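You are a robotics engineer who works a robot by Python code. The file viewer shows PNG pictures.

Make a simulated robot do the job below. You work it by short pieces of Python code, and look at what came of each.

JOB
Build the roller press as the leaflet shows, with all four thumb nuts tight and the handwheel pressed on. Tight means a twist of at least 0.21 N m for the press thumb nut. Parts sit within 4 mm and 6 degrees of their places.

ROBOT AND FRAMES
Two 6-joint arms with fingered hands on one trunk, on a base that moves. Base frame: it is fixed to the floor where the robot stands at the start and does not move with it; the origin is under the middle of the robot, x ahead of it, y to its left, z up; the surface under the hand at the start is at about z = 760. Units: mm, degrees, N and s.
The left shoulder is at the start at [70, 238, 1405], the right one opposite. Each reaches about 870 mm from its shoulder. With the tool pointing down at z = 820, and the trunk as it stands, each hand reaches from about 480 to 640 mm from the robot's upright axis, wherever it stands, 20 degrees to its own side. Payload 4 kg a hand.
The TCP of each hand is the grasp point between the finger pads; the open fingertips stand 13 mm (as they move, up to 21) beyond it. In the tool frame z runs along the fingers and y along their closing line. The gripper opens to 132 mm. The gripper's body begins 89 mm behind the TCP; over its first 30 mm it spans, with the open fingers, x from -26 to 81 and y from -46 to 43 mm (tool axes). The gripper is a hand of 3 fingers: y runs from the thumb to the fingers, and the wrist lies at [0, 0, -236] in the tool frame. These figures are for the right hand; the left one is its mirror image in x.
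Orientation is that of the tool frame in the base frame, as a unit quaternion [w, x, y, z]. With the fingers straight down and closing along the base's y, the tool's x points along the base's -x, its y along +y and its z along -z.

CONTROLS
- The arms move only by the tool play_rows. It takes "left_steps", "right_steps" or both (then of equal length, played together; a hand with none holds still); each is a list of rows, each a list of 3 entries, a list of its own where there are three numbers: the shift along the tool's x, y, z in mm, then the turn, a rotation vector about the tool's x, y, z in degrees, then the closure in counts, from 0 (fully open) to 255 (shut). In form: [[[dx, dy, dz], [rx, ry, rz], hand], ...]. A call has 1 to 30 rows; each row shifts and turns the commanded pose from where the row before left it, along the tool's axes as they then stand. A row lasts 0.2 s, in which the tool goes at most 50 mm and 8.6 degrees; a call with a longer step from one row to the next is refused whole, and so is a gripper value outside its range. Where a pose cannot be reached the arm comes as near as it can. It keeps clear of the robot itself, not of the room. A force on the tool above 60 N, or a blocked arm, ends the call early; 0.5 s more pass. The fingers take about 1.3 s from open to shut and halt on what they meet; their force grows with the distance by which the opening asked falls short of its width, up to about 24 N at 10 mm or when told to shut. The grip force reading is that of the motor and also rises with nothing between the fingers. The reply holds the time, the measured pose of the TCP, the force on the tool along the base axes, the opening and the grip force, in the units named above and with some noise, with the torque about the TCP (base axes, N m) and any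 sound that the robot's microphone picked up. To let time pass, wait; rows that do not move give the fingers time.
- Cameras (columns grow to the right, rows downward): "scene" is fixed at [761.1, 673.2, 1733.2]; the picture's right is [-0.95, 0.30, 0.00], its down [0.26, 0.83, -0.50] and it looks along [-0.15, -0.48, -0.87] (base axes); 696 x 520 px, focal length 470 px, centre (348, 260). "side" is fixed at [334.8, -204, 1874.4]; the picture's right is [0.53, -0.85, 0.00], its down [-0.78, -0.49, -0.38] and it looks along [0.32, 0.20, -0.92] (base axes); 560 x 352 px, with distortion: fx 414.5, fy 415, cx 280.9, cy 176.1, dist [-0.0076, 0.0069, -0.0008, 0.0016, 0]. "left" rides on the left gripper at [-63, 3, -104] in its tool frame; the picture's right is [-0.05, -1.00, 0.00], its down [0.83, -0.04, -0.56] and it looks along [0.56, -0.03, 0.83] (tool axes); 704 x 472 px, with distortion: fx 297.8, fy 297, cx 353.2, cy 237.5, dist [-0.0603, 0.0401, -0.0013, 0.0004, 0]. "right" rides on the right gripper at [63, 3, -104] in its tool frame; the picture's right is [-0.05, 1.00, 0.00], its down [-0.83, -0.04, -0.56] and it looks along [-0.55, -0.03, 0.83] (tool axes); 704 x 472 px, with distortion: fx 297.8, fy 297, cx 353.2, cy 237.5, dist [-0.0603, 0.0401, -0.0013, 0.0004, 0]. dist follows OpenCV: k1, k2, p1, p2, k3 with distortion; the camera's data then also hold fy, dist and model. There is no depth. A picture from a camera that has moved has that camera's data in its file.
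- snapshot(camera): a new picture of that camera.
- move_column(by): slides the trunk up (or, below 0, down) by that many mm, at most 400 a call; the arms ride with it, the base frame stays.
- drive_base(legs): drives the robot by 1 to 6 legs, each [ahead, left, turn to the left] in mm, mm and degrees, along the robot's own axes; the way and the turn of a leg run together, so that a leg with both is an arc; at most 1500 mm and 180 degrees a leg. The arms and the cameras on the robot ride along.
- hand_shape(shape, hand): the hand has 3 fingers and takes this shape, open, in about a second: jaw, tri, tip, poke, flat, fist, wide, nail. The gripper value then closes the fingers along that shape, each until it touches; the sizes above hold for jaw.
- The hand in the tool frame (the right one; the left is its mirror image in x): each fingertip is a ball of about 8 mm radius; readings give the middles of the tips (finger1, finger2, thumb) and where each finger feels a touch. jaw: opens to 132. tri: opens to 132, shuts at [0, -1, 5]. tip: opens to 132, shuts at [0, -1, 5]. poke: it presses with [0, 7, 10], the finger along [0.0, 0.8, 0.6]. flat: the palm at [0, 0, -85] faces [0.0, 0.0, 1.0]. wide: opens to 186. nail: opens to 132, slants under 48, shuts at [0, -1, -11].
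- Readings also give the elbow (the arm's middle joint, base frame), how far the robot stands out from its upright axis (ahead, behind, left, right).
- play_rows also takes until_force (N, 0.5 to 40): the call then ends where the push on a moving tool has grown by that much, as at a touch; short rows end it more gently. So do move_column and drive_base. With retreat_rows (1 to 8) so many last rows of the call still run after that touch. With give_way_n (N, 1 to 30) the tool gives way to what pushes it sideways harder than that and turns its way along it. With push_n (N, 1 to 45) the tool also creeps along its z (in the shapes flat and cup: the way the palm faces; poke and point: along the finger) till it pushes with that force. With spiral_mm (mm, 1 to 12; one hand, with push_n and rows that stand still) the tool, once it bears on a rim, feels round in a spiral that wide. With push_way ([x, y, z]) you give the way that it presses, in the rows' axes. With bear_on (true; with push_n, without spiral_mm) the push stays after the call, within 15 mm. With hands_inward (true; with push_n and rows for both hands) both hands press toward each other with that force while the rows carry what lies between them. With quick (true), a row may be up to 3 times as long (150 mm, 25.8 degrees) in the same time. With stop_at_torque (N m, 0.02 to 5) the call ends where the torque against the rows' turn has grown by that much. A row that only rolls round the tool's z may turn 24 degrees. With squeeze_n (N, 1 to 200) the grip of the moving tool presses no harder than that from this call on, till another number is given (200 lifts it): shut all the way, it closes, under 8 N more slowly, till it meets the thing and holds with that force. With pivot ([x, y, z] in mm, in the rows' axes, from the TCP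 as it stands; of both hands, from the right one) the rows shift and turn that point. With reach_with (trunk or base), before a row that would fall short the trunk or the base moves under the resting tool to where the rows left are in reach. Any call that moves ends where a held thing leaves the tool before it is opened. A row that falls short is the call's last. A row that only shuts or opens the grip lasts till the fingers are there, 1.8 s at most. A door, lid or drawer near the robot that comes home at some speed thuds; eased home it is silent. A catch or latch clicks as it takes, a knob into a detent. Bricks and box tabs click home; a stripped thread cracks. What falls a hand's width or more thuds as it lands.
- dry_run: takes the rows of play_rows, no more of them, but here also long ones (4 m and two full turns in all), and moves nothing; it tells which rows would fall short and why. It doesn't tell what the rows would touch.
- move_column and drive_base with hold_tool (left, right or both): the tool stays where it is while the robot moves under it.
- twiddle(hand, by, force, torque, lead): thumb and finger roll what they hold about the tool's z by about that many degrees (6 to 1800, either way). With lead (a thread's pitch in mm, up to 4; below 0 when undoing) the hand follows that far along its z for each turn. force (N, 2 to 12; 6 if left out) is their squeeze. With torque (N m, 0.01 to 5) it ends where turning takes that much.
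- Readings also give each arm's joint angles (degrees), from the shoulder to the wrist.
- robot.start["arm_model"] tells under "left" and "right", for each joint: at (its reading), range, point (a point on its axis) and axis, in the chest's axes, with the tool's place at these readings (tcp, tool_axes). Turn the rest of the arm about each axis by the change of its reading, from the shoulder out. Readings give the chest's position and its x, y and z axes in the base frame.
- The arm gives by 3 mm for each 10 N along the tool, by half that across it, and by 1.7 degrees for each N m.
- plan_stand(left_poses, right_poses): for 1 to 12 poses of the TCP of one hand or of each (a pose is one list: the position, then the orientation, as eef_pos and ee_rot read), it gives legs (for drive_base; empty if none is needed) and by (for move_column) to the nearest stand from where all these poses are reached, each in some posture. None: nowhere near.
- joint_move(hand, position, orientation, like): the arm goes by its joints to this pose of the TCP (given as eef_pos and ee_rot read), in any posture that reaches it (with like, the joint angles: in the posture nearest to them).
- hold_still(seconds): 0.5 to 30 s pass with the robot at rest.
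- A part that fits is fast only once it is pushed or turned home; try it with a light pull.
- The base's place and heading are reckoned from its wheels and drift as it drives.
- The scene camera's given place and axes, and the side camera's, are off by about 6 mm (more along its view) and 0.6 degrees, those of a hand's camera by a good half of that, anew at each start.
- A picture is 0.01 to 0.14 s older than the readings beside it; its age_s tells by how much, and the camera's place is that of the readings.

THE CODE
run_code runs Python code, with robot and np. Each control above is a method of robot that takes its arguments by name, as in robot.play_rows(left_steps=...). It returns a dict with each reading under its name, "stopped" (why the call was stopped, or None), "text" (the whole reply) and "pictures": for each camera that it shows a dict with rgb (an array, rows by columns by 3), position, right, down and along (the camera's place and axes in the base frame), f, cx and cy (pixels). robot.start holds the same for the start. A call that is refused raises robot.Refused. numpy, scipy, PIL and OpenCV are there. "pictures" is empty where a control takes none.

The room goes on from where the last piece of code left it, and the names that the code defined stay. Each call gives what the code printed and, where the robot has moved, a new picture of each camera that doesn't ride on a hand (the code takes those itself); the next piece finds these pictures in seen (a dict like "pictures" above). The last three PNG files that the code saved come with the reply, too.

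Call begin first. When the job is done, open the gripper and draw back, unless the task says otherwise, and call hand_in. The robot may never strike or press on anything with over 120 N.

Request:
begin()

```text
The code runs in /workdir/runs/start0.
t: 0.0
left_eef_pos: [354.2, 402.9, 1048.0]
left_ee_rot: [-0.001, 0.001, 1.0, -0.001]
left_wrist_force: [0.0, 0.4, 0.2]
left_ft_torque: [0.0, 0.03, 0.0]
left_width: 131.8
left_grip_force: 0.2
left_shape: jaw
left_fingertips: [[-12.2, 74.0, 5.5], [12.0, 74.2, 4.8], [0.2, -74.5, 3.8]]
left_joint angles: [-24.1, 92.4, 0.0, 125.0, 77.5, -69.1, 127.8]
left_elbow: [104.9, 559.2, 1405.5]
right_eef_pos: [630.7, 8.0, 975.5]
right_ee_rot: [-0.001, 0.0, 1.0, -0.001]
right_wrist_force: [0.1, -0.6, 0.0]
right_ft_torque: [0.02, -0.02, 0.0]
right_width: 131.8
right_grip_force: 0.1
right_shape: jaw
right_fingertips: [[12.5, 75.0, 5.3], [-12.4, 73.5, 5.6], [0.6, -75.2, 4.0]]
right_joint angles: [67.2, -22.5, 0.0, 7.2, -8.8, -76.1, -66.9]
right_elbow: [352.4, -116.2, 1318.8]
trunk travel left (down, up): [-850.0, 90.0]
robot x, y, heading: [-5.0, 2.7, 0.2]
stands out: [680.0, 235.0, 629.0, 307.0]
chest position: [3.5, 3.4, 1404.3]
chest axes: [[1.0, 0.0, -0.0027], [0.0, 1.0, -0.0017], [0.0027, 0.0017, 1.0]]
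at 0 s; pictures: scene, side
```

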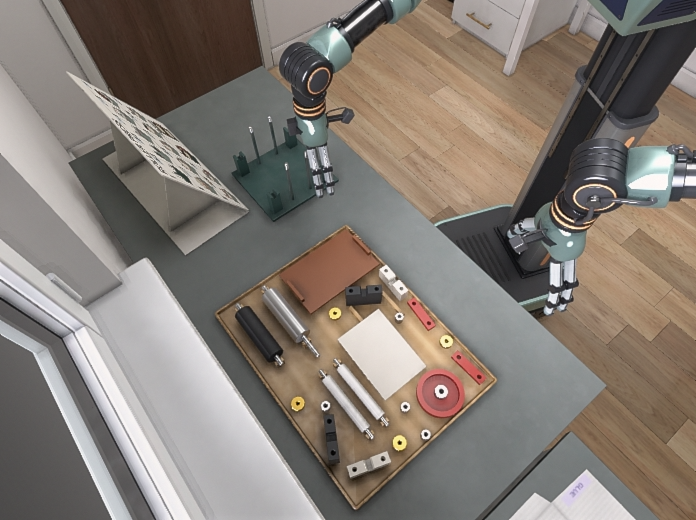

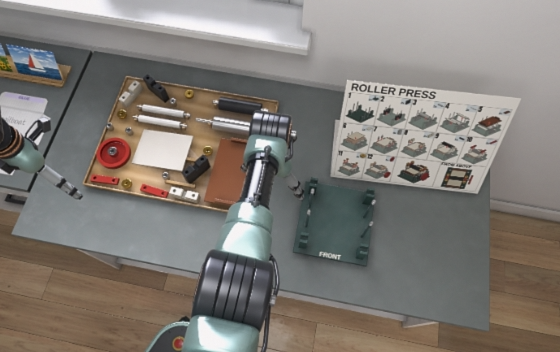

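```python
import os, json
from PIL import Image
print(os.getcwd())
print({k:(v if k not in('pictures','text') else '...') for k,v in robot.start.items()})
for c in ['left','right']:
    r=robot.snapshot(camera=c)
    p=r['pictures'][c]
    print({k:v for k,v in p.items() if k!='rgb'})
    Image.fromarray(p['rgb']).save(f'{c}.png')
print(r['text'])
print([m for m in dir(robot) if not m.startswith('_')])
```

```text
/workdir/runs/start0
{'stopped': None, 'text': '...', 't': 0.0, 'left_eef_pos': [354.2, 402.9, 1048.0], 'left_ee_rot': [-0.001, 0.001, 1.0, -0.001], 'left_wrist_force': [0.0, 0.4, 0.2], 'left_ft_torque': [0.0, 0.03, 0.0], 'left_width': 131.8, 'left_grip_force': 0.2, 'left_shape': 'jaw', 'left_fingertips': [[-12.2, 74.0, 5.5], [12.0, 74.2, 4.8], [0.2, -74.5, 3.8]], 'left_joint angles': [-24.1, 92.4, 0.0, 125.0, 77.5, -69.1, 127.8], 'left_elbow': [104.9, 559.2, 1405.5], 'right_eef_pos': [630.7, 8.0, 975.5], 'right_ee_rot': [-0.001, 0.0, 1.0, -0.001], 'right_wrist_force': [0.1, -0.6, 0.0], 'right_ft_torque': [0.02, -0.02, 0.0], 'right_width': 131.8, 'right_grip_force': 0.1, 'right_shape': 'jaw', 'right_fingertips': [[12.5, 75.0, 5.3], [-12.4, 73.5, 5.6], [0.6, -75.2, 4.0]], 'right_joint angles': [67.2, -22.5, 0.0, 7.2, -8.8, -76.1, -66.9], 'right_elbow': [352.4, -116.2, 1318.8], 'trunk travel left (down, up)': [-850.0, 90.0], 'robot x, y, heading': [-5.0, 2.7, 0.2], 'stands out': [680.0, 235.0, 629.0, 307.0], 'chest position': [3.5, 3.4, 1404.3], 'chest axes': [[1.0, 0.0, -0.0027], [0.0, 1.0, -0.0017], [0.0027, 0.0017, 1.0]], 'pictures': '...', 'arm_model': {'left': {'at': [-24.14, 92.44, 0.0, 125.04, 77.46, -69.07, 127.85], 'range': [[-66.0, 170.0], [-23.0, 147.0], [0.0, 0.0], [2.0, 144.0], [-164.0, 164.0], [-115.0, 115.0], [-172.0, 172.0]], 'point': [[66.3, 165.5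, 0.9], [66.3, 235.3, 1.0], [67.9, 331.4, 4.9], [99.2, 555.6, 1.8], [189.8, 522.2, -40.1], [348.1, 399.3, -116.5], [348.3, 399.4, -171.5]], 'axis': [[0.0, -1.0, -0.0017], [0.9136, 0.0007, -0.4065], [0.0, 0.0, 0.0], [-0.4062, 0.044, -0.9127], [-0.7382, 0.573, 0.3561], [-0.614, -0.7893, -0.0028], [-0.0027, -0.0014, 1.0]], 'slides': [False, False, False, False, False, False, False], 'tcp': [348.8, 399.7, -352.8], 'tool_axes': [[-1.0, 0.0005, -0.0027], [0.0005, 1.0, 0.0014], [0.0027, 0.0014, -1.0]]}, 'right': {'at': [67.18, -22.55, 0.0, 7.23, -8.81, -76.08, -66.94], 'range': [[-66.0, 170.0], [-23.0, 147.0], [0.0, 0.0], [2.0, 144.0], [-164.0, 164.0], [-115.0, 115.0], [-172.0, 172.0]], 'point': [[66.3, -170.2, 0.3], [66.3, -240.0, 0.2], [148.2, -203.1, -33.9], [351.0, -116.9, -86.1], [433.0, -77.0, -138.6], [624.8, 4.7, -189.3], [625.0, 4.8, -244.3]], 'axis': [[0.0, -1.0, -0.0017], [-0.3854, 0.0015, -0.9228], [0.0, 0.0, 0.0], [0.3538, -0.9233, -0.1493], [0.894, 0.3808, -0.2363], [0.3918, -0.9201, -0.0004], [0.0038, 0.0021, -1.0]], 'slides': [False, False, False, False, False, False, False], 'tcp': [625.7, 5.2, -425.7], 'tool_axes': [[-1.0, 0.0, -0.0038], [0.0, 1.0, 0.0021], [0.0038, 0.0021, -1.0]]}}}
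{'position': array([ 418.1,  405.6, 1150.8]), 'right': array([ 0.0515, -0.9987,  0.0026]), 'down': array([-0.8293, -0.0413,  0.5572]), 'along': array([-0.5564, -0.0309, -0.8303]), 'f': 297.8, 'cx': 353.2, 'cy': 237.5, 'fy': 297.0, 'dist': array([-0.0603,  0.0401, -0.0013,  0.0004,  0.    ]), 'model': 'radial', 'age_s': 0.027}
{'position': array([ 567.8,   12.1, 1079.2]), 'right': array([ 0.0528,  0.9987, -0.001 ]), 'down': array([ 0.8306, -0.0434,  0.5552]), 'along': array([ 0.5544, -0.0301, -0.8317]), 'f': 297.8, 'cx': 353.2, 'cy': 237.5, 'fy': 297.0, 'dist': array([-0.0603,  0.0401, -0.0013,  0.0004,  0.    ]), 'model': 'radial', 'age_s': 0.026}
taken
['Refused', 'start']
at 0 s; pictures: left.png, right.png
```

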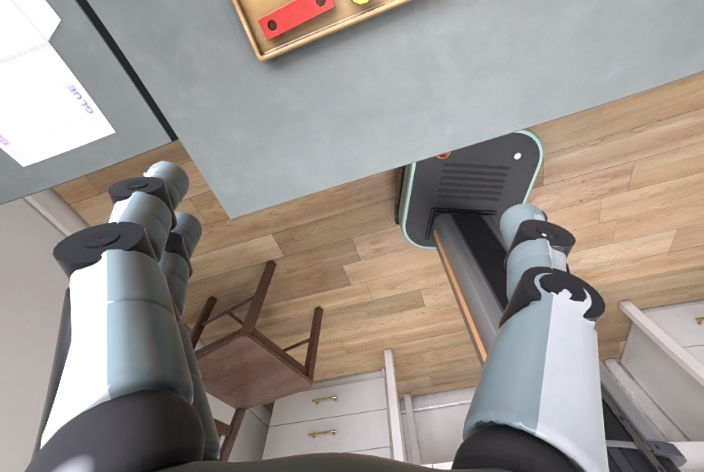

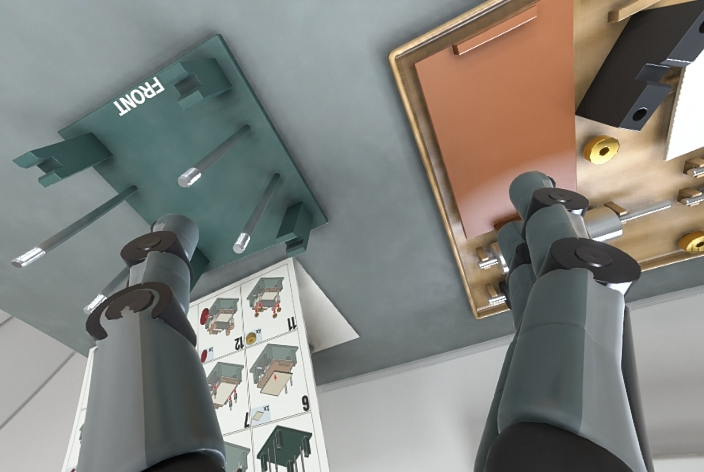

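```python
import cv2, time
from scipy.spatial.transform import Rotation as Rot
np.set_printoptions(precision=2, suppress=True, linewidth=150)
def q2R(q): return Rot.from_quat([q[1],q[2],q[3],q[0]]).as_matrix()
def R2q(R):
    q=Rot.from_matrix(R).as_quat(); return [float(q[3]),float(q[0]),float(q[1]),float(q[2])]
def camK(p):
    K=np.array([[p['f'],0,p['cx']],[0,p.get('fy',p['f']) or p['f'],p['cy']],[0,0,1.]])
    d=p.get('dist',None); d=np.zeros(5) if d is None else np.array(d,float)
    return K,d
def camR(p):
    R=np.array([p['right'],p['down'],p['along']],float).T
    u,s,vt=np.linalg.svd(R); return u@vt
def ray(p,uv):
    K,d=camK(p)
    n=cv2.undistortPointsIter(np.array([[uv]],float),K,d,None,None,(3,50,1e-9))[0,0]
    v=camR(p)@np.array([n[0],n[1],1]); return np.array(p['position'],float),v/np.linalg.norm(v)
def bp(p,uv,z):
    o,v=ray(p,uv); return o+v*(z-o[2])/v[2]
def proj(p,X):
    K,d=camK(p); X=np.atleast_2d(np.array(X,float))
    Xc=(X-np.array(p['position']))@camR(p)
    uv,_=cv2.projectPoints(Xc,np.zeros(3),np.zeros(3),K,d); return uv[:,0]
def tri(obs):
    A=np.zeros((3,3));b=np.zeros(3)
    for p,uv in obs:
        o,v=ray(p,uv); M=np.eye(3)-np.outer(v,v); A+=M;b+=M@o
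    X=np.linalg.solve(A,b)
    return X,[float(np.linalg.norm(proj(p,X)[0]-uv).round(2)) for p,uv in obs]
def crop(p,box,s,name,grid=0):
    im=p['rgb'] if isinstance(p,dict) else p
    x0,y0,x1,y1=box
    I=Image.fromarray(im).crop(box).resize((int((x1-x0)*s),int((y1-y0)*s)),Image.BICUBIC)
    if grid:
        from PIL import ImageDraw
        D=ImageDraw.Draw(I)
        for x in range((x0//grid+1)*grid,x1,grid):
            X=(x-x0+.5)*s; D.line([(X,0),(X,8)],fill=(0,255,255)); D.text((X+2,8),str(x),fill=(0,255,255))
            for y in range((y0//grid+1)*grid,y1,grid):
                Y=(y-y0+.5)*s; D.line([(X-2,Y),(X+2,Y)],fill=(0,255,255)); D.line([(X,Y-2),(X,Y+2)],fill=(0,255,255))
        for y in range((y0//grid+1)*grid,y1,grid):
            Y=(y-y0+.5)*s; D.line([(0,Y),(8,Y)],fill=(0,255,255)); D.text((10,Y-5),str(y),fill=(0,255,255))
    I.save(name); return I
S0=robot.start['pictures']
sc,sd=S0['scene'],S0['side']
for n,a,b in [('leaf BL',(248,210),(331,178)),('leaf TL',(0,0),(346,80)),('leaf TR',(67,71),(521,97))]:
    print(n,bp(sc,a,760),bp(sd,b,760),tri([(sc,a),(sd,b)]))
print(bp(sd,(480,193),760))
for uv in [(83,183),(126,75),(279,100),(293,256),(365,267),(376,195),(309,186),(11,236),(489,331),(92,52)]: print(uv,bp(sd,uv,765))
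crop(sd,(320,70,530,200),5,'a.png')
crop(sc,(200,210,510,520),3.5,'b.png')
```

```text
leaf BL [791.26 -77.7  760.  ] [797.58 -84.77 760.  ] (array([794.96, -82.99, 756.47]), [1.64, 1.41])
leaf TL [ 1440.42 -1232.32   760.  ] [1119.42   42.2   760.  ] (array([ 912.96,  -56.95, 1283.78]), [114.28, 74.98])
leaf TR [1222.28 -771.18  760.  ] [1356.52 -456.12  760.  ] (array([1106.7 , -393.89, 1021.  ]), [4.31, 3.78])
[ 983.74 -468.27  760.  ]
(83, 183) [400.91 512.58 765.  ]
(126, 75) [755.55 651.85 765.  ]
(279, 100) [938.51 182.75 765.  ]
(293, 256) [ 544.45 -110.43  765.  ]
(365, 267) [ 621.26 -287.57  765.  ]
(376, 195) [ 818.09 -219.25  765.  ]
(309, 186) [740.38 -44.13 765.  ]
(11, 236) [177.99 573.34 765.  ]
(489, 331) [ 645.04 -625.3   765.  ]
(92, 52) [765.98 807.72 765.  ]
at 0 s; pictures: a.png, b.png
```

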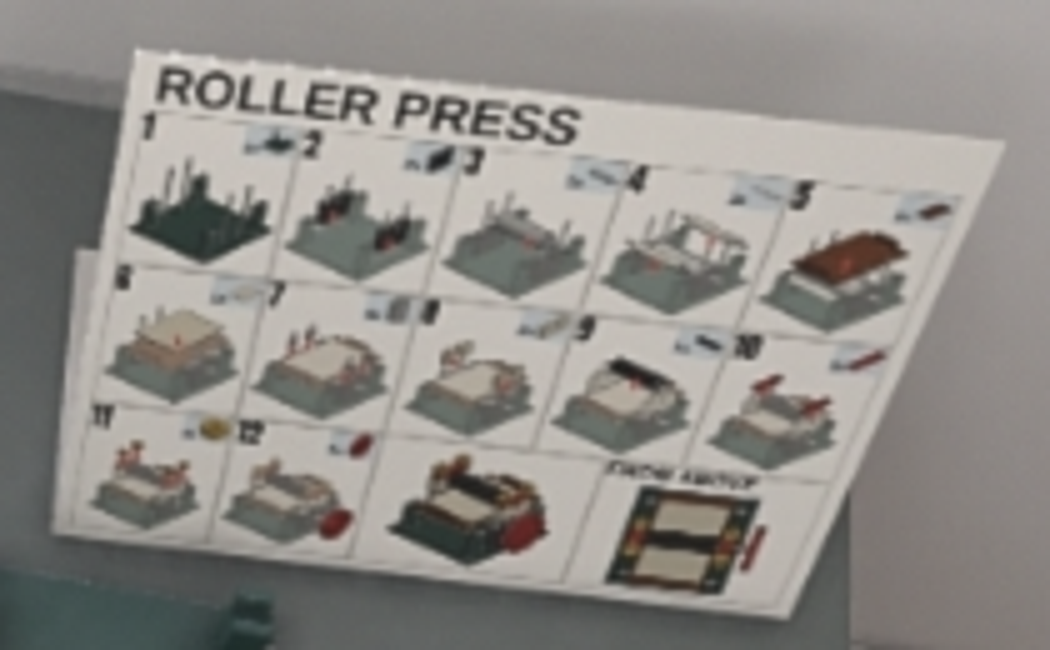

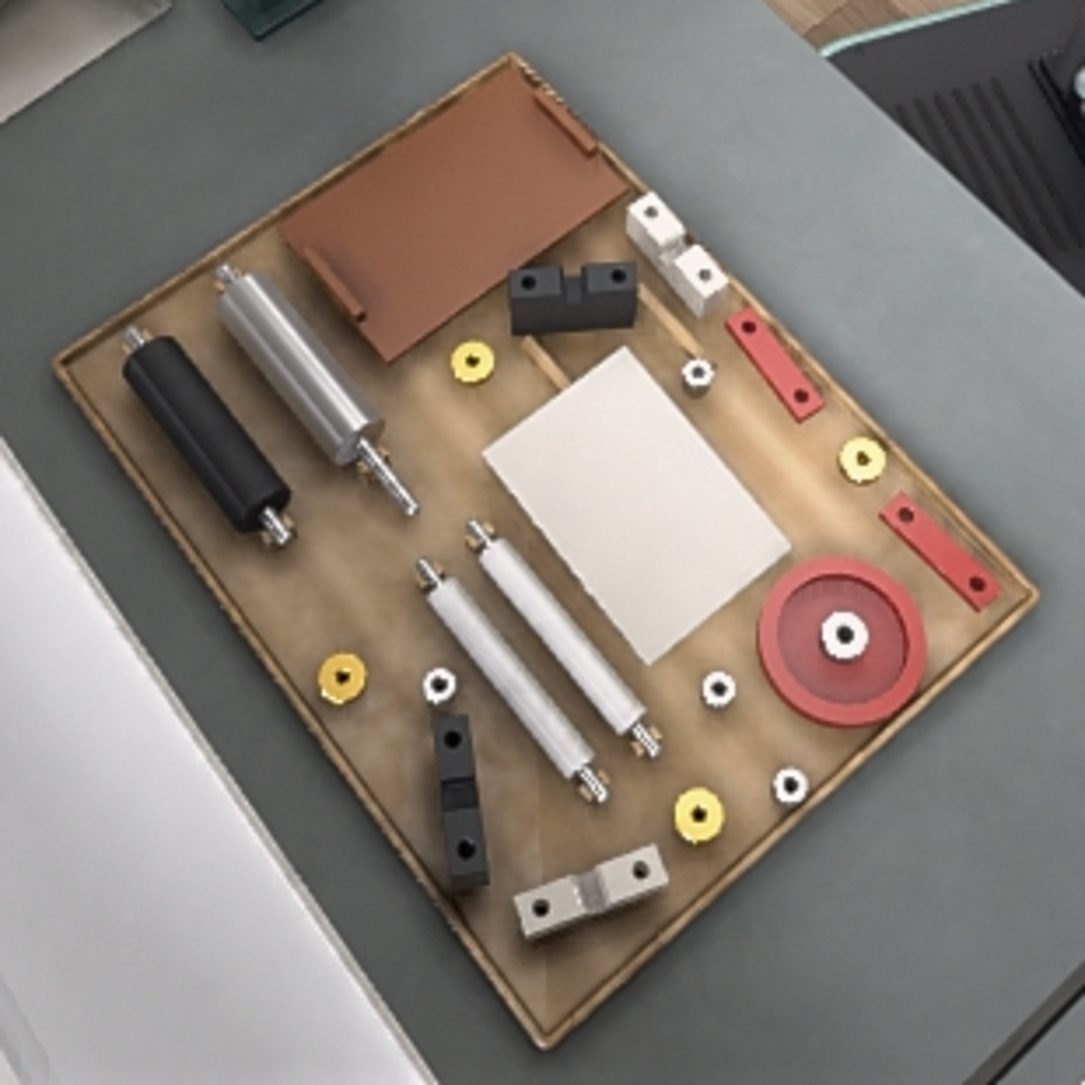

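```python
from scipy.optimize import least_squares
AM=robot.start['arm_model']
ST=dict(robot.start)
def upd(r):
    for k,v in r.items():
        if k not in('pictures',): ST[k]=v
    return r
def chest():
    R=np.array(ST['chest axes'],float).T; u,s,vt=np.linalg.svd(R); return np.array(ST['chest position'],float),u@vt
def rod(a,t):
    K=np.array([[0,-a[2],a[1]],[a[2],0,-a[0]],[-a[1],a[0],0]]); return np.eye(3)+np.sin(t)*K+(1-np.cos(t))*K@K
def fk(h,q,ch=None,pts=False):
    m=AM[h]; cp,cR=ch or chest()
    R=np.eye(3);t=np.zeros(3);P=[]
    for i in range(7):
        a=np.array(m['axis'][i]); p=np.array(m['point'][i]); P.append(cp+cR@(R@p+t))
        if np.linalg.norm(a)<.5: continue
        Ri=rod(a/np.linalg.norm(a),np.radians(q[i]-m['at'][i]))
        t=R@(p-Ri@p)+t; R=R@Ri
    pos=cp+cR@(R@np.array(m['tcp'])+t); Rt=cR@R@np.array(m['tool_axes']).T
    return (pos,Rt,P) if pts else (pos,Rt)
IDX=[0,1,3,4,5,6]
def ik(h,pos,R,q0=None,ch=None):
    m=AM[h]; q0=np.array(ST[h+'_joint angles'] if q0 is None else q0,float)
    lo=np.array([m['range'][i][0] for i in IDX]);hi=np.array([m['range'][i][1] for i in IDX])
    def f(x):
        q=np.zeros(7);q[IDX]=x;p,Rr=fk(h,q,ch)
        return np.r_[p-pos,(Rr-R).ravel()*200]
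    s=least_squares(f,np.clip(q0[IDX],lo+.01,hi-.01),bounds=(lo,hi),max_nfev=40)
    q=np.zeros(7);q[IDX]=s.x
    return q,float(np.linalg.norm(s.fun)),float(np.min(np.r_[s.x-lo,hi-s.x]))
def pose(h): return np.array(ST[h+'_eef_pos'],float),q2R(ST[h+'_ee_rot'])
for h in['left','right']:
    print(fk(h,ST[h+'_joint angles'],pts=True))
def Rdown(yaw):  # tool down; yaw 0: tool y = +y, x=-x
    return Rot.from_euler('z',yaw,degrees=True).as_matrix()@np.diag([-1.,1,-1])
for dz in [0,-100,-200,-300]:
    cp,cR=chest(); ch=(cp+[0,0,dz],cR)
    print('dz',dz)
    for x in range(750,250,-50):
        row=''
        for y in range(200,-750,-50):
            q,e,mg=ik('right',np.array([x,y,830.]),Rdown(0),[30,40,0,70,-40,-70,-100],ch)
            row+=(' %3d'%mg if e<1 else '   .')
        print(x,row)
```

```text
(array([ 351.46,  402.57, 1049.94]), array([[-1.,  0., -0.],
       [ 0.,  1., -0.],
       [ 0., -0., -1.]]), [array([  69.8 ,  168.9 , 1404.74]), array([  69.8 ,  238.7 , 1404.72]), array([  71.38,  334.81, 1408.39]), array([ 102.61,  559.01, 1404.71]), array([ 193.16,  525.61, 1362.7 ]), array([ 351.42,  402.7 , 1286.24]), array([ 351.47,  402.67, 1231.24])])
(array([628.13,   7.24, 976.86]), array([[-1.,  0.,  0.],
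       [ 0.,  1., -0.],
       [-0., -0., -1.]]), [array([  69.8 , -166.8 , 1404.71]), array([  69.8 , -236.6 , 1404.73]), array([ 151.65, -199.84, 1370.36]), array([ 354.4 , -113.91, 1317.51]), array([ 436.28,  -74.18, 1264.69]), array([ 627.99,    7.27, 1213.26]), array([ 628.01,    7.24, 1158.26])])
dz 0
750    .   .   .   .   .   .   .   .   .   .   .   .   .   .   .   .   .   .   .
700    .   .   .   .   .   .   .   .   .   .   .   .   .   .   .   .   .   .   .
650    .   .   .   .   .   .   .   .   .   .   .   .   .   .   .   .   .   .   .
600    .   .   .   .   .   .   .  14  19  24  25   8   .   .   .   .   .   .   .
550    .   .   .   .   0   4   8  13  18  24  29  33  36  32   .   .   .   .   .
500    .   .   .   .   .   1   6  12  18  24  27  28  31  34  37  27   .   .   .
450    .   .   .   .   .   .   3  10  17  23  24  26  29  32  35  38  32   .   .
400    .   .   .   .   .   .   0   7  16  22  23  26  29  32  36  39  41  29   .
350    .   .   .   .   .   .   .   5  15  23  24  27  32  36  40  43  45  46  12
300    .   .   .   .   .   .   .   2  14  24  26  31  36  42  42  44  48  51  37
dz -100
750    .   .   .   .   .   .   .   .   .   .   .   .   .   .   .   .   .   .   .
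700    .   .   .   .   .   .   .   .   .   .   .   .   .   .   .   .   .   .   .
650    .   .   .   .   .   .   .  14  19  24  27  16   .   .   .   .   .   .   .
600    .   .   .   .   0   3   8  13  18  19  19  21  24  28  13   .   .   .   .
550    .   .   .   .   .   0   5  11  13  12  13  15  17  20  24  30   .   .   .
500    .   .   .   .   .   .   1   9   8   8   9  11  14  17  21  24  29   .   .
450    .   .   .   .   .   .   .   6   6   5   7  10  14  18  22  25  28  31   .
400    .   .   .   .   .   .   .   2   5   4   6  11  17  22  27  31  32  33  34
350    .   .   .   .   .   .   .   .   5   4   8  15  24  33  40  44  45  42  38
300    .   .   .   .   .   .   .   .   8   6  11  19  23  26   .   .   .   .  44
dz -200
750    .   .   .   .   .   .   .   .   .   .   .   .   .   .   .   .   .   .   .
700    .   .   .   .   .   .   .   .   .   .   .   .   .   .   .   .   .   .   .
650    .   .   .   .   .   4   9  13  12  11  12  14  18  23   .   .   .   .   .
600    .   .   .   .   .   1   6   4   3   3   3   5   7  11  15  23   .   .   .
550    .   .   .   .   .   .   0   .   .   .   .   .   2   5   9  13  19   .   .
500    .   .   .   .   .   .   .   .   .   .   .   .   0   4   8  11  14  19   .
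450    .   .   .   .   .   .   .   .   .   .   .   .   1   7  12  15  17  18  21
400    .   .   .   .   .   .   .   .   .   .   .   .   8  18  27  32  31  28  24
350    .   .   .   .   .   .   .   .   .   .   .   8  20   .   .   .   .   .  39
300    .   .   .   .   .   .   .   .   .   .   0   7   .   .   .   .   .   .   .
dz -300
750    .   .   .   .   .   .   .   .   .   .   .   .   .   .   .   .   .   .   .
700    .   .   .   .   .   .   .  15  14  14  16   .   .   .   .   .   .   .   .
650    .   .   .   .   0   3   2   0   .   .   .   1   4   9  13   .   .   .   .
600    .   .   .   .   .   .   .   .   .   .   .   .   .   .   2   8   .   .   .
550    .   .   .   .   .   .   .   .   .   .   .   .   .   .   .   0   5  16   .
500    .   .   .   .   .   .   .   .   .   .   .   .   .   .   .   .   2   6  16
450    .   .   .   .   .   .   .   .   .   .   .   .   .   .   2   5   6   7   8
400    .   .   .   .   .   .   .   .   .   .   .   .   1  19   .   .   .  31  15
350    .   .   .   .   .   .   .   .   .   .   .   7   .   .   .   .   .   .   .
300    .   .   .   .   .   .   .   .   .   .   .   .   .   .   .   .   .   .   .
at 0 s; pictures: none, as the robot has not moved
```

```python
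def snap(c):
    return robot.snapshot(camera=c)['pictures'][c]
L0=snap('left');R0=snap('right')
crop(sc,(400,0,696,340),3,'a.png',20)
crop(L0,(340,80,640,400),3,'b.png',20)
crop(sd,(0,150,560,352),2.2,'c.png',20)
```

```text
at 0 s; pictures: a.png, b.png, c.png
```

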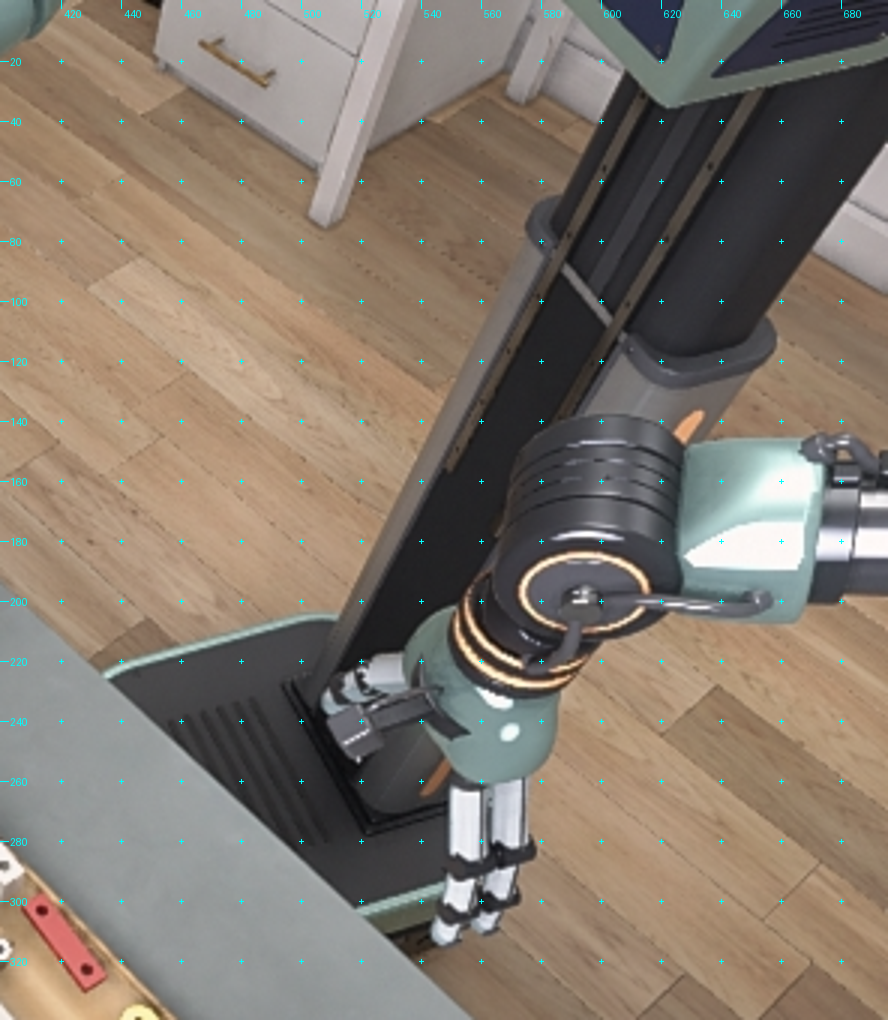

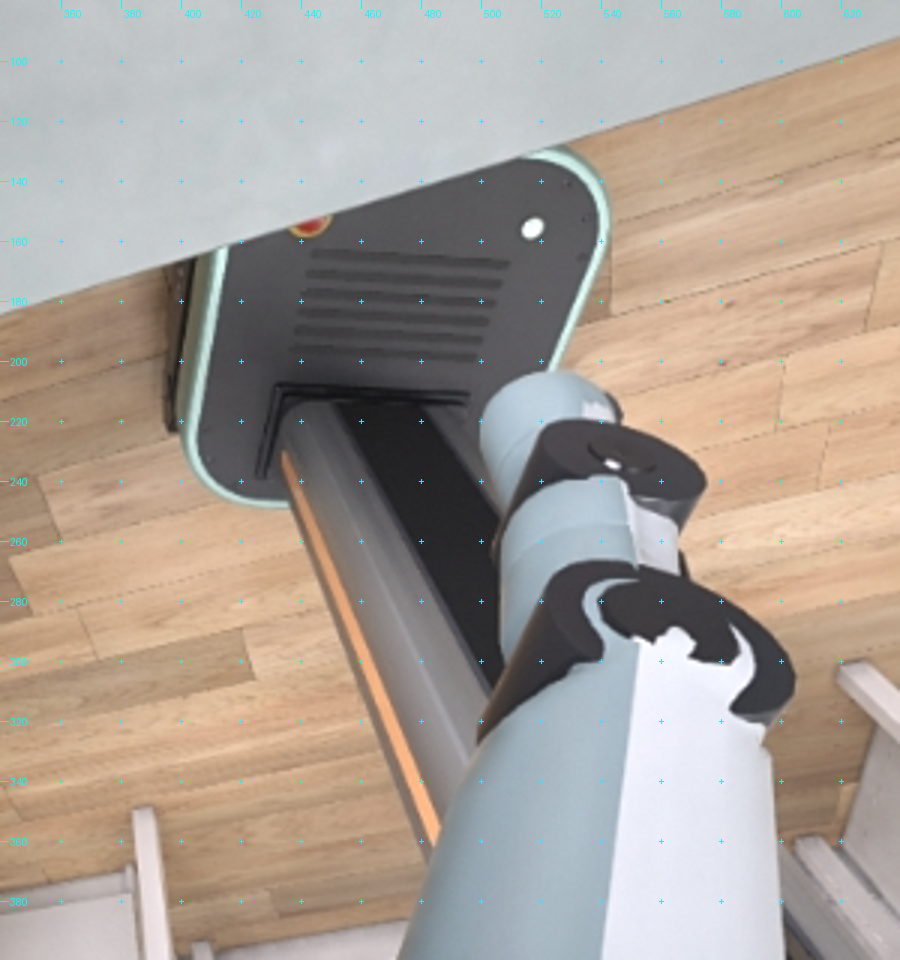

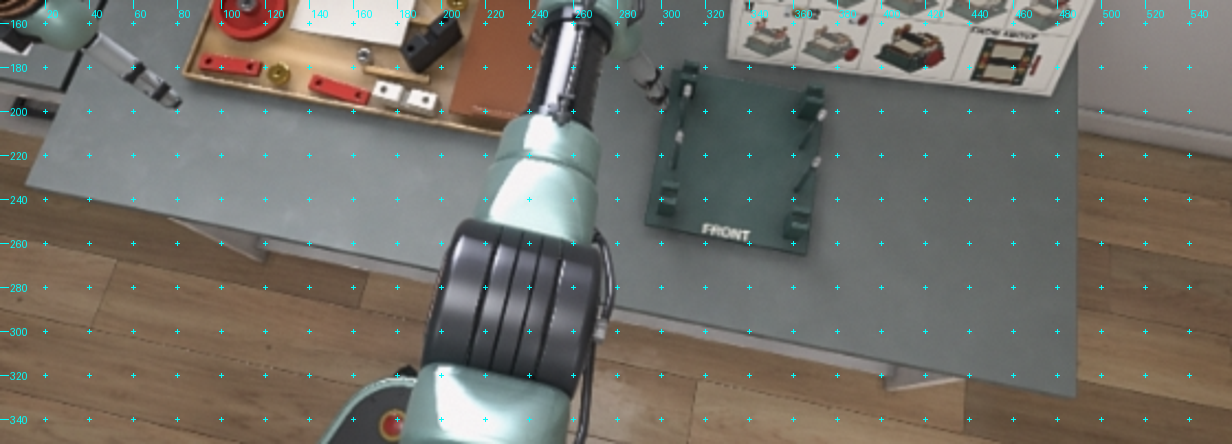

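```python
TH=np.radians(21.3)
U=np.array([np.cos(TH),np.sin(TH),0]);V=np.array([-np.sin(TH),np.cos(TH),0]);Z=np.array([0,0,1.])
def uv_(X): return np.array([X@U,X@V,X[2]])
X,e=tri([(sc,(522,277)),(L0,(431,207))]);print('col corner',X,e)
X2,e=tri([(sd,(178,342)),(L0,(443,153))]);print('button',X2,e)
for uv in [(542,150),(525,128),(400,225),(410,165),(430,248)]: print(uv,bp(L0,uv,X[2]))
for uv in [(118,268),(403,327),(436,322)]: print('leg',bp(sd,uv,0),uv_(bp(sd,uv,0)),uv_(bp(sd,uv,400)))
print('desk leg behind',bp(sc,(508,74),0),uv_(bp(sc,(508,74),0)))
for uv in [(318,306),(275,260),(213,297)]: print('chair',bp(L0,uv,0),uv_(bp(L0,uv,0)))
for uv in [(388,350),(622,300)]: print('desk',bp(L0,uv,0),uv_(bp(L0,uv,0)))
for uv in [(11,236),(489,331),(92,52),(490,110)]: print('table',uv_(bp(sd,uv,760)))
for uv in [(605,385),(265,67),(70,158)]: print('table sc',uv_(bp(sc,uv,760)))
```

```text
col corner [ 29.92 169.46 411.31] [2.65, 2.88]
button [151.16 119.38 274.46] [0.45, 0.53]
(542, 150) [214.12 -87.34 411.31]
(525, 128) [264.76 -23.46 411.31]
(400, 225) [-26.75 244.18 411.31]
(410, 165) [155.46 243.32 411.31]
(430, 248) [-104.73  140.01  411.31]
leg [223.14 591.5   -0.  ] [422.76 470.04  -0.  ] [383.3  303.22 400.  ]
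leg [ 679.69 -600.37    0.  ] [ 415.18 -806.25    0.  ] [ 377.33 -700.71  400.  ]
leg [ 772.89 -710.89    0.  ] [ 461.86 -943.08    0.  ] [ 414.05 -808.34  400.  ]
desk leg behind [ -736.83 -1141.3     -0.  ] [-1101.08  -795.69    -0.  ]
chair [-820.07  533.83    0.  ] [-570.14  795.26    0.  ]
chair [-505.96  740.52    0.  ] [-202.41  873.72    0.  ]
chair [-783.49 1107.13    0.  ] [-327.81 1316.1     0.  ]
desk [-1200.73    98.79     0.  ] [-1082.82   528.21     0.  ]
desk [ -701.58 -1157.44     0.  ] [-1074.09  -823.53     0.  ]
table [374.71 473.04 760.  ]
table [ 374.45 -819.17  760.  ]
table [1010.53  477.85  760.  ]
table [1031.52 -821.75  760.  ]
table sc [374.81 481.33 760.  ]
table sc [ 368.05 -792.01  760.  ]
table sc [ 992.99 -812.41  760.  ]
at 0 s; pictures: none, as the robot has not moved
```

```python
GR={'left':0,'right':0}
def brief(r,h='right'):
    p,R=pose(h)
    print(f"t={ST['t']} stop={r.get('stopped')} p={p} uvz={uv_(p)} F={ST[h+'_wrist_force']} T={ST[h+'_ft_torque']} w={ST[h+'_width']} g={ST[h+'_grip_force']}")
    for k in r:
        if 'sound' in k or 'touch' in k or 'heard' in k: print('  ',k,r[k])
def mkrows(p0,R0,p1,R1,step=30,rot=6,grip=0,n=None):
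    rv=Rot.from_matrix(R0.T@R1).as_rotvec(); ang=np.degrees(np.linalg.norm(rv))
    if n is None: n=max(1,int(np.ceil(np.linalg.norm(p1-p0)/step)),int(np.ceil(ang/rot)))
    rows=[];R=R0.copy();dR=Rot.from_rotvec(rv/n).as_matrix()
    for i in range(n):
        rows.append([[float(x) for x in R.T@(p1-p0)/n],[float(x) for x in np.degrees(rv/n)],int(grip)]); R=R@dR
    return rows
def play(h,rows,**kw):
    r=None
    for i in range(0,len(rows),30):
        r=upd(robot.play_rows(**{h+'_steps':rows[i:i+30]},**kw))
        GR[h]=rows[min(i+29,len(rows)-1)][2]
        if r['stopped']: break
    return r
def checkpath(h,p1,R1,p0=None,R0=None,q=None,ch=None,n=12):
    if p0 is None: p0,R0=pose(h)
    q=ST[h+'_joint angles'] if q is None else q
    rv=Rot.from_matrix(R0.T@R1).as_rotvec(); worst=0;mg=999;jump=0
    for s in np.linspace(0,1,n+1)[1:]:
        q2,e,m=ik(h,p0+(p1-p0)*s,R0@Rot.from_rotvec(rv*s).as_matrix(),q,ch)
        jump=max(jump,np.abs(q2-np.array(q)).max());q=q2;worst=max(worst,e);mg=min(mg,m)
    return q,worst,mg,jump
def goto(h,p1,R1=None,step=30,rot=6,grip=None,check=True,**kw):
    p0,R0=pose(h); p1=np.array(p1,float); R1=R0 if R1 is None else R1
    if check and (np.linalg.norm(p1-p0)>15 or np.abs(R1-R0).max()>.1):
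        q,e,mg,j=checkpath(h,p1,R1)
        if e>3: raise Exception(f'unreachable e={e} q={q}')
    return play(h,mkrows(p0,R0,p1,R1,step,rot,GR[h] if grip is None else grip),**kw)
def still(s=0.5): return upd(robot.hold_still(seconds=s))
def W(u,v,z): return U*u+V*v+Z*z
def basepose():
    x,y,t=ST['robot x, y, heading']; return np.array([x,y,0.]),t
def drive_to(u,v,hd,**kw):
    # hd relative to table; translate first or turn in separate legs
    p,t=basepose(); d=W(u,v,0)-p; c,s=np.cos(np.radians(t)),np.sin(np.radians(t))
    legs=[]
    if np.linalg.norm(d)>3: legs.append([float(c*d[0]+s*d[1]),float(-s*d[0]+c*d[1]),0])
    dt=np.degrees(TH)+hd-t
    if abs(dt)>.3: legs.append([0,0,float(dt)])
    r=upd(robot.drive_base(legs=legs,**kw)); p,t=basepose()
    print('base',uv_(p),t-np.degrees(TH),r['stopped']); return r
r=drive_to(105,-17,0)
print(r['text'])
```

```text
base [110.99 -18.69   0.  ] -0.6000000000000014 None
t: 2.9
left_eef_pos: [299.2, 523.1, 1048.4]
left_ee_rot: [-0.002, -0.181, 0.983, -0.003]
left_wrist_force: [-0.3, 0.8, -0.5]
left_ft_torque: [0.01, 0.02, -0.01]
left_width: 131.8
left_grip_force: 0.0
left_shape: jaw
left_fingertips: [[-12.2, 74.0, 5.5], [12.0, 74.2, 4.8], [0.2, -74.5, 3.8]]
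left_joint angles: [-24.2, 92.6, 0.0, 124.9, 77.7, -69.0, 127.8]
left_elbow: [10.5, 579.4, 1408.3]
right_eef_pos: [698.9, 252.9, 975.7]
right_ee_rot: [-0.001, -0.182, 0.983, -0.002]
right_wrist_force: [0.7, 0.2, 0.7]
right_ft_torque: [0.01, 0.02, 0.01]
right_width: 131.8
right_grip_force: 0.0
right_shape: jaw
right_fingertips: [[12.5, 75.0, 5.3], [-12.4, 73.5, 5.6], [0.6, -75.2, 4.0]]
right_joint angles: [66.6, -22.6, 0.0, 8.3, -9.1, -76.7, -67.0]
right_elbow: [484.0, 38.1, 1315.8]
trunk travel left (down, up): [-850.0, 90.0]
robot x, y, heading: [110.2, 22.9, 20.7]
stands out: [679.0, 268.0, 629.0, 306.0]
chest position: [114.8, 22.6, 1404.3]
chest axes: [[0.9343, 0.3565, -0.0022], [-0.3565, 0.9343, -0.0022], [0.0013, 0.0028, 1.0]]
at 3 s; pictures: scene, side
```

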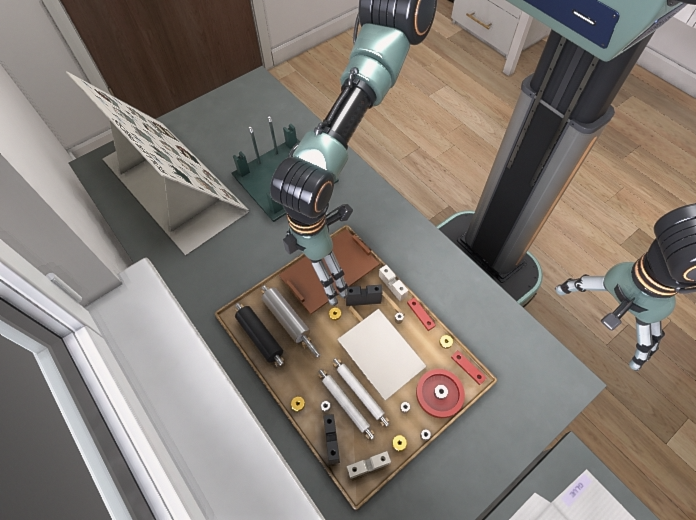

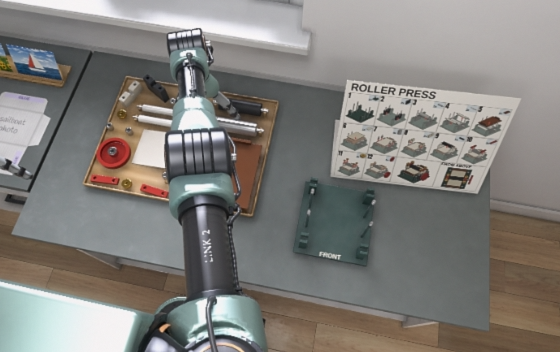

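```python
CAMt={'right':np.array([63,3,-104.]),'left':np.array([-63,3,-104.])}
_p,_R=np.array(robot.start['right_eef_pos']),q2R(robot.start['right_ee_rot'])
CAMR={'right':_R.T@camR(R0),'left':q2R(robot.start['left_ee_rot']).T@camR(L0)}
print(CAMR['right'], _R.T@(R0['position']-_p))
def tool_for_cam(h,cpos,along,down):
    a=np.array(along,float);a/=np.linalg.norm(a);d=np.array(down,float);d-=a*(a@d);d/=np.linalg.norm(d)
    Rc=np.array([np.cross(d,a),d,a]).T; R=Rc@CAMR[h].T
    return np.array(cpos)-R@CAMt[h],R
LBL=np.array([795,-83,758.]);LBR=np.array([984,-468,758.]);LTR=np.array([1106.7,-393.9,1021])
lx=(LBR-LBL)/np.linalg.norm(LBR-LBL); ly=LTR-LBR; ly-=lx*(lx@ly); print(np.linalg.norm(LBR-LBL),np.linalg.norm(ly)); ly/=np.linalg.norm(ly); ln=np.cross(lx,ly); print(ln)
def leafview(a,b,d): return tool_for_cam('right',LBL+lx*a+ly*b+ln*d,-ln,ly)
p1=W(560,-330,1030);R1=Rdown(21.3)
q,e,mg,j=checkpath('right',p1,R1);print(q,e,mg,j)
for a,b,d in [(214,170,240),(80,200,170),(214,200,170),(350,200,170),(80,110,170),(350,110,170)]:
    p,R=leafview(a,b,d); print(uv_(p),checkpath('right',p,R,p1,R1,q))
```

```text
[[-0.05 -0.83 -0.56]
 [ 1.   -0.04 -0.03]
 [-0.   -0.56  0.83]] [  63.11    3.89 -103.58]
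428.88926309713094 299.2660737686402
[-0.79 -0.39  0.48]
[  70.52    9.35    0.      2.      3.3   -95.84 -100.22] 174.35337657149455 4.440892098500626e-16 6.299999999999995
[ 703.05 -581.3   959.09] (array([  60.38,   35.2 ,    0.  ,    2.  ,   42.66,  -55.54, -149.71]), 168.46604105285422, 4.440892098500626e-16, np.float64(4.676835720964341))
[ 767.29 -441.38  952.06] (array([  63.71,   19.9 ,    0.  ,    2.  ,   27.13,  -50.03, -130.21]), 166.34742607940953, 4.440892098500626e-16, np.float64(4.157680697283162))
[ 778.61 -574.9   952.06] (array([  62.51,   30.21,    0.  ,    2.  ,   36.94,  -48.42, -143.1 ]), 163.97599508955773, 4.440892098500626e-16, np.float64(4.213131118614115))
[ 790.1  -710.41  952.06] (array([  55.94,   38.2 ,    0.  ,   10.73,   43.51,  -48.47, -147.14]), 161.35701780563383, 4.440892098500626e-16, np.float64(8.735595934273721))
[ 724.5  -445.01  872.96] (array([  53.92,   20.3 ,    0.  ,    2.  ,   36.67,  -41.35, -138.19]), 167.229779680958, 4.440892098500626e-16, np.float64(4.971564805849191))
[ 747.31 -714.04  872.96] (array([  46.92,   37.98,    0.  ,   10.74,   52.07,  -42.82, -152.53]), 162.22072953694288, 4.440892098500626e-16, np.float64(8.735169963336336))
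at 3 s; pictures: none, as the robot has not moved
```

```python
for q4 in [2,10,20,30,40,60]:
    q=list(ST['right_joint angles']);q[3]=q4;p,R,P=fk('right',q,pts=True);print(q4,np.linalg.norm(P[5]-P[1]))
q,e,mg=ik('right',p1,R1,[30,40,0,70,-40,-70,-100]);print(q,e,mg)
for a,b,d in [(214,170,240),(80,200,170),(214,200,170),(350,200,170),(80,110,170),(350,110,170)]:
    p,R=leafview(a,b,d); print(uv_(p),checkpath('right',p,R,p1,R1,q))
rows=mkrows(*pose('right'),p1,R1)
print(robot.dry_run(right_steps=rows)['text'])
```

```text
2 636.9670808220143
10 638.8072807984435
20 636.7316641798407
30 629.8104475701532
40 618.0963160761465
60 580.681798575375
[   9.13   22.76    0.    112.52   28.23 -115.    -79.61] 30.890007372172857 1.4210854715202004e-14
[ 703.05 -581.3   959.09] (array([  23.08,   40.57,    0.  ,   60.59,   48.7 ,  -64.78, -119.58]), 13.171505569782955, 1.4210854715202004e-14, np.float64(7.581217215854672))
[ 767.29 -441.38  952.06] (array([  28.8 ,   22.67,    0.  ,   64.82,   27.08,  -68.56, -108.8 ]), 16.541211090072416, 1.4210854715202004e-14, np.float64(5.8251983668128275))
[ 778.61 -574.9   952.06] (array([  50.12,   30.88,    0.  ,   23.47,   37.73,  -56.37, -134.11]), 13.008492079455653, 1.4210854715202004e-14, np.float64(20.391406006455014))
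[ 790.1  -710.41  952.06] (array([  55.94,   38.2 ,    0.  ,   10.73,   43.51,  -48.47, -147.14]), 69.79901462886548, 1.4210854715202004e-14, np.float64(20.970573148385025))
[ 724.5  -445.01  872.96] (array([  20.56,   22.6 ,    0.  ,   62.33,   29.56,  -58.31, -111.31]), 13.040660898722766, 1.4210854715202004e-14, np.float64(6.7027814867582265))
[ 747.31 -714.04  872.96] (array([  46.92,   37.98,    0.  ,   10.74,   52.07,  -42.82, -152.53]), 75.5603948128436, 1.4210854715202004e-14, np.float64(20.921652692621524))
right hand would fall short: row 1, 2, 3, 4, 5, 6, 7, 8, 9, 10, 11, 12, 13 (row 1: the arm would meet the robot's body; short by 25.0 mm and 0.0 degrees; the last pose is in reach with the trunk moved by 50.0 mm; with reach_with the robot looks for a place from which the rows are in reach)
right fingertips at the last pose, as now bent (base frame): [[601.0, -43.0, 1025.0], [623.0, -34.0, 1025.0], [666.0, -177.0, 1025.0]]
at 3 s; pictures: scene, side
```

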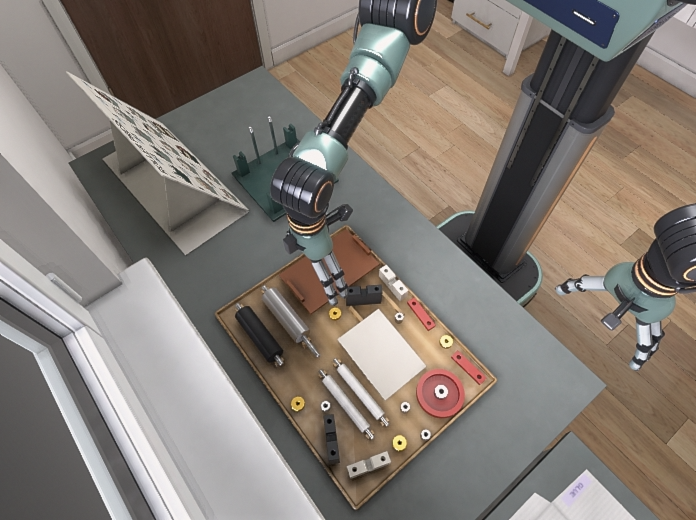

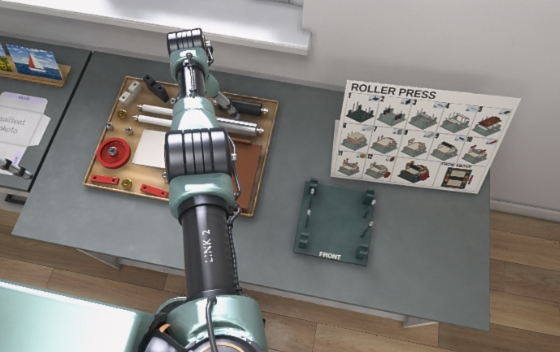

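```python
r=upd(robot.move_column(by=50)); brief(r)
p0,R0_=pose('right')
p1=W(640,-330,1000)
rows=mkrows(p0,R0_,p1,R1)
print(robot.dry_run(right_steps=rows)['text'])
print(ik('right',p1,R1,[30,40,0,70,-40,-70,-100]))
```

```text
t=4.1 stop=None p=[ 700.3  252.  1024.4] uvz=[ 744.   -19.6 1024.4] F=[-0.3, -0.4, -1.2] T=[0.01, -0.03, 0.01] w=131.8 g=0.0
right hand would fall short: row 1, 2, 3, 4, 5, 6, 7, 8, 9, 10, 11 (row 1: the arm would meet the robot's body; short by 24.0 mm and 0.0 degrees; another posture of the arm reaches the last pose; with reach_with the robot looks for a place from which the rows are in reach)
right fingertips at the last pose, as now bent (base frame): [[674.0, -12.0, 997.0], [697.0, -4.0, 997.0], [740.0, -147.0, 998.0]]
(array([  22.58,    9.88,    0.  ,   83.95,    9.53, -106.6 ,  -91.5 ]), 0.00266578000267905, 8.403164581278673)
at 4 s; pictures: scene, side
```

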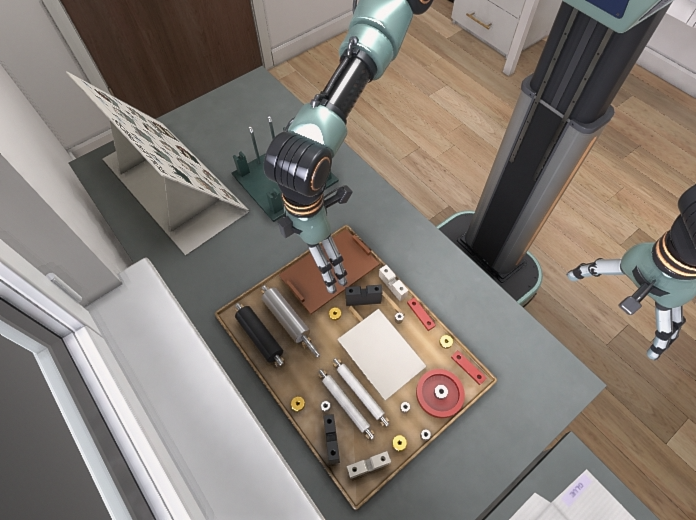

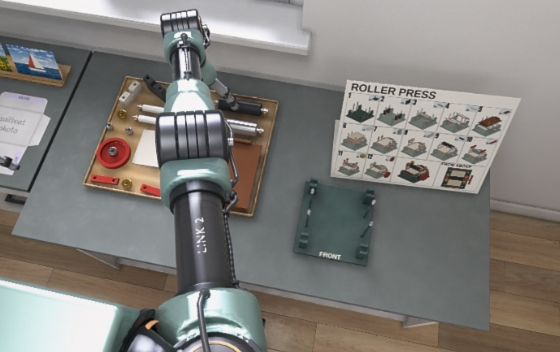

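```python
p1=W(660,-230,1010)
q,e,mg=ik('right',p1,R1,[30,10,0,70,0,-90,-80]);print(q,e,mg)
r=upd(robot.joint_move(hand='right',position=[float(x) for x in p1],orientation=R2q(R1),like=[float(x) for x in q]));brief(r);print(ST['right_joint angles'],ST['chest position'])
A=snap('right');Image.fromarray(A['rgb']).save('a.png')
```

```text
[  26.36   -4.92    0.     80.79   -4.6  -107.17  -89.6 ] 0.0026657800026259814 7.831170776024379
t=7.7 stop=None p=[ 699.8   25.3 1010.3] uvz=[ 661.19 -230.63 1010.3 ] F=[0.7, 0.5, 0.1] T=[-0.02, 0.01, 0.0] w=131.8 g=0.1
[26.2, -4.7, 0.0, 81.4, -4.3, -107.7, -89.7] [115.6, 22.5, 1455.3]
at 8 s; pictures: scene, side, a.png
```

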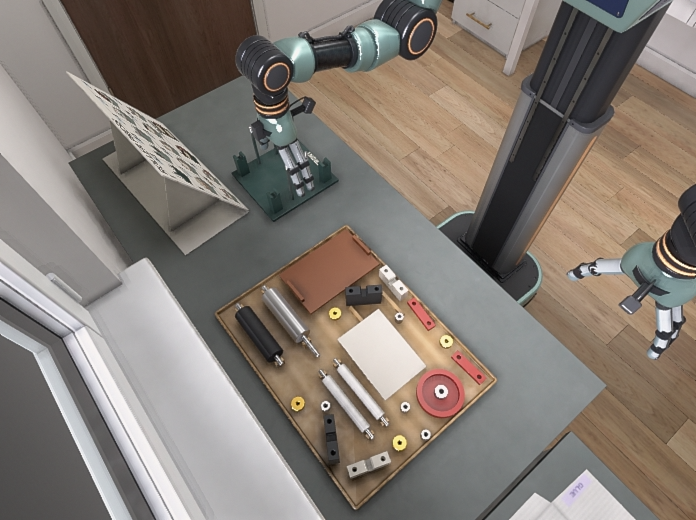

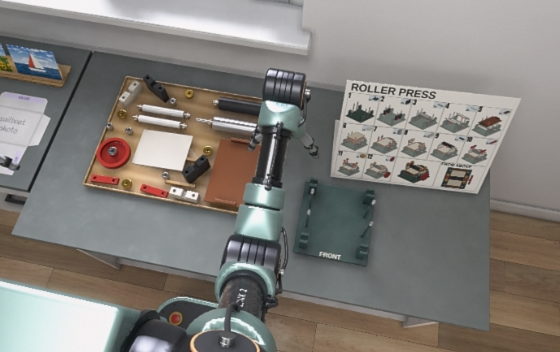

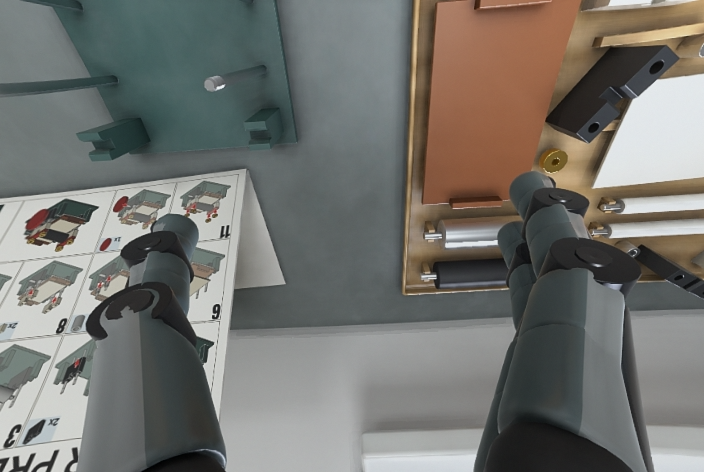

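```python
def look(h='right',wait=0.6):
    still(wait); p=snap(h); p['tcp']=pose(h); p['q']=list(ST[h+'_joint angles']); p['base']=list(ST['robot x, y, heading']); return p
r=goto('right',W(650,-450,1010),R1);brief(r)
p,R=leafview(214,170,240)
print(checkpath('right',p,R))
r=goto('right',p,R);brief(r)
A=look();Image.fromarray(A['rgb'][::-1,::-1]).resize((1408,944),Image.BICUBIC).save('a.png')
print(ST['right_joint angles'],ST['chest position'])
```

```text
t=10.3 stop=None p=[ 765.2 -183.4 1011.1] uvz=[ 646.31 -448.83 1011.1 ] F=[0.7, -0.1, 0.4] T=[0.01, -0.01, -0.03] w=131.8 g=0.1
(array([  24.73,   36.86,    0.  ,   51.48,   47.64,  -58.63, -125.29]), 0.002665780002614983, 15.931786139242888, np.float64(4.551579546935443))
t=12.1 stop=None p=[ 867.9 -285.2  956.7] uvz=[ 705.02 -580.98  956.7 ] F=[1.0, -0.4, 0.9] T=[0.01, -0.02, -0.01] w=131.8 g=0.1
[25.2, 36.9, 0.0, 50.0, 48.5, -57.8, -126.2] [116.6, 20.4, 1453.3]
at 13 s; pictures: scene, side, a.png
```

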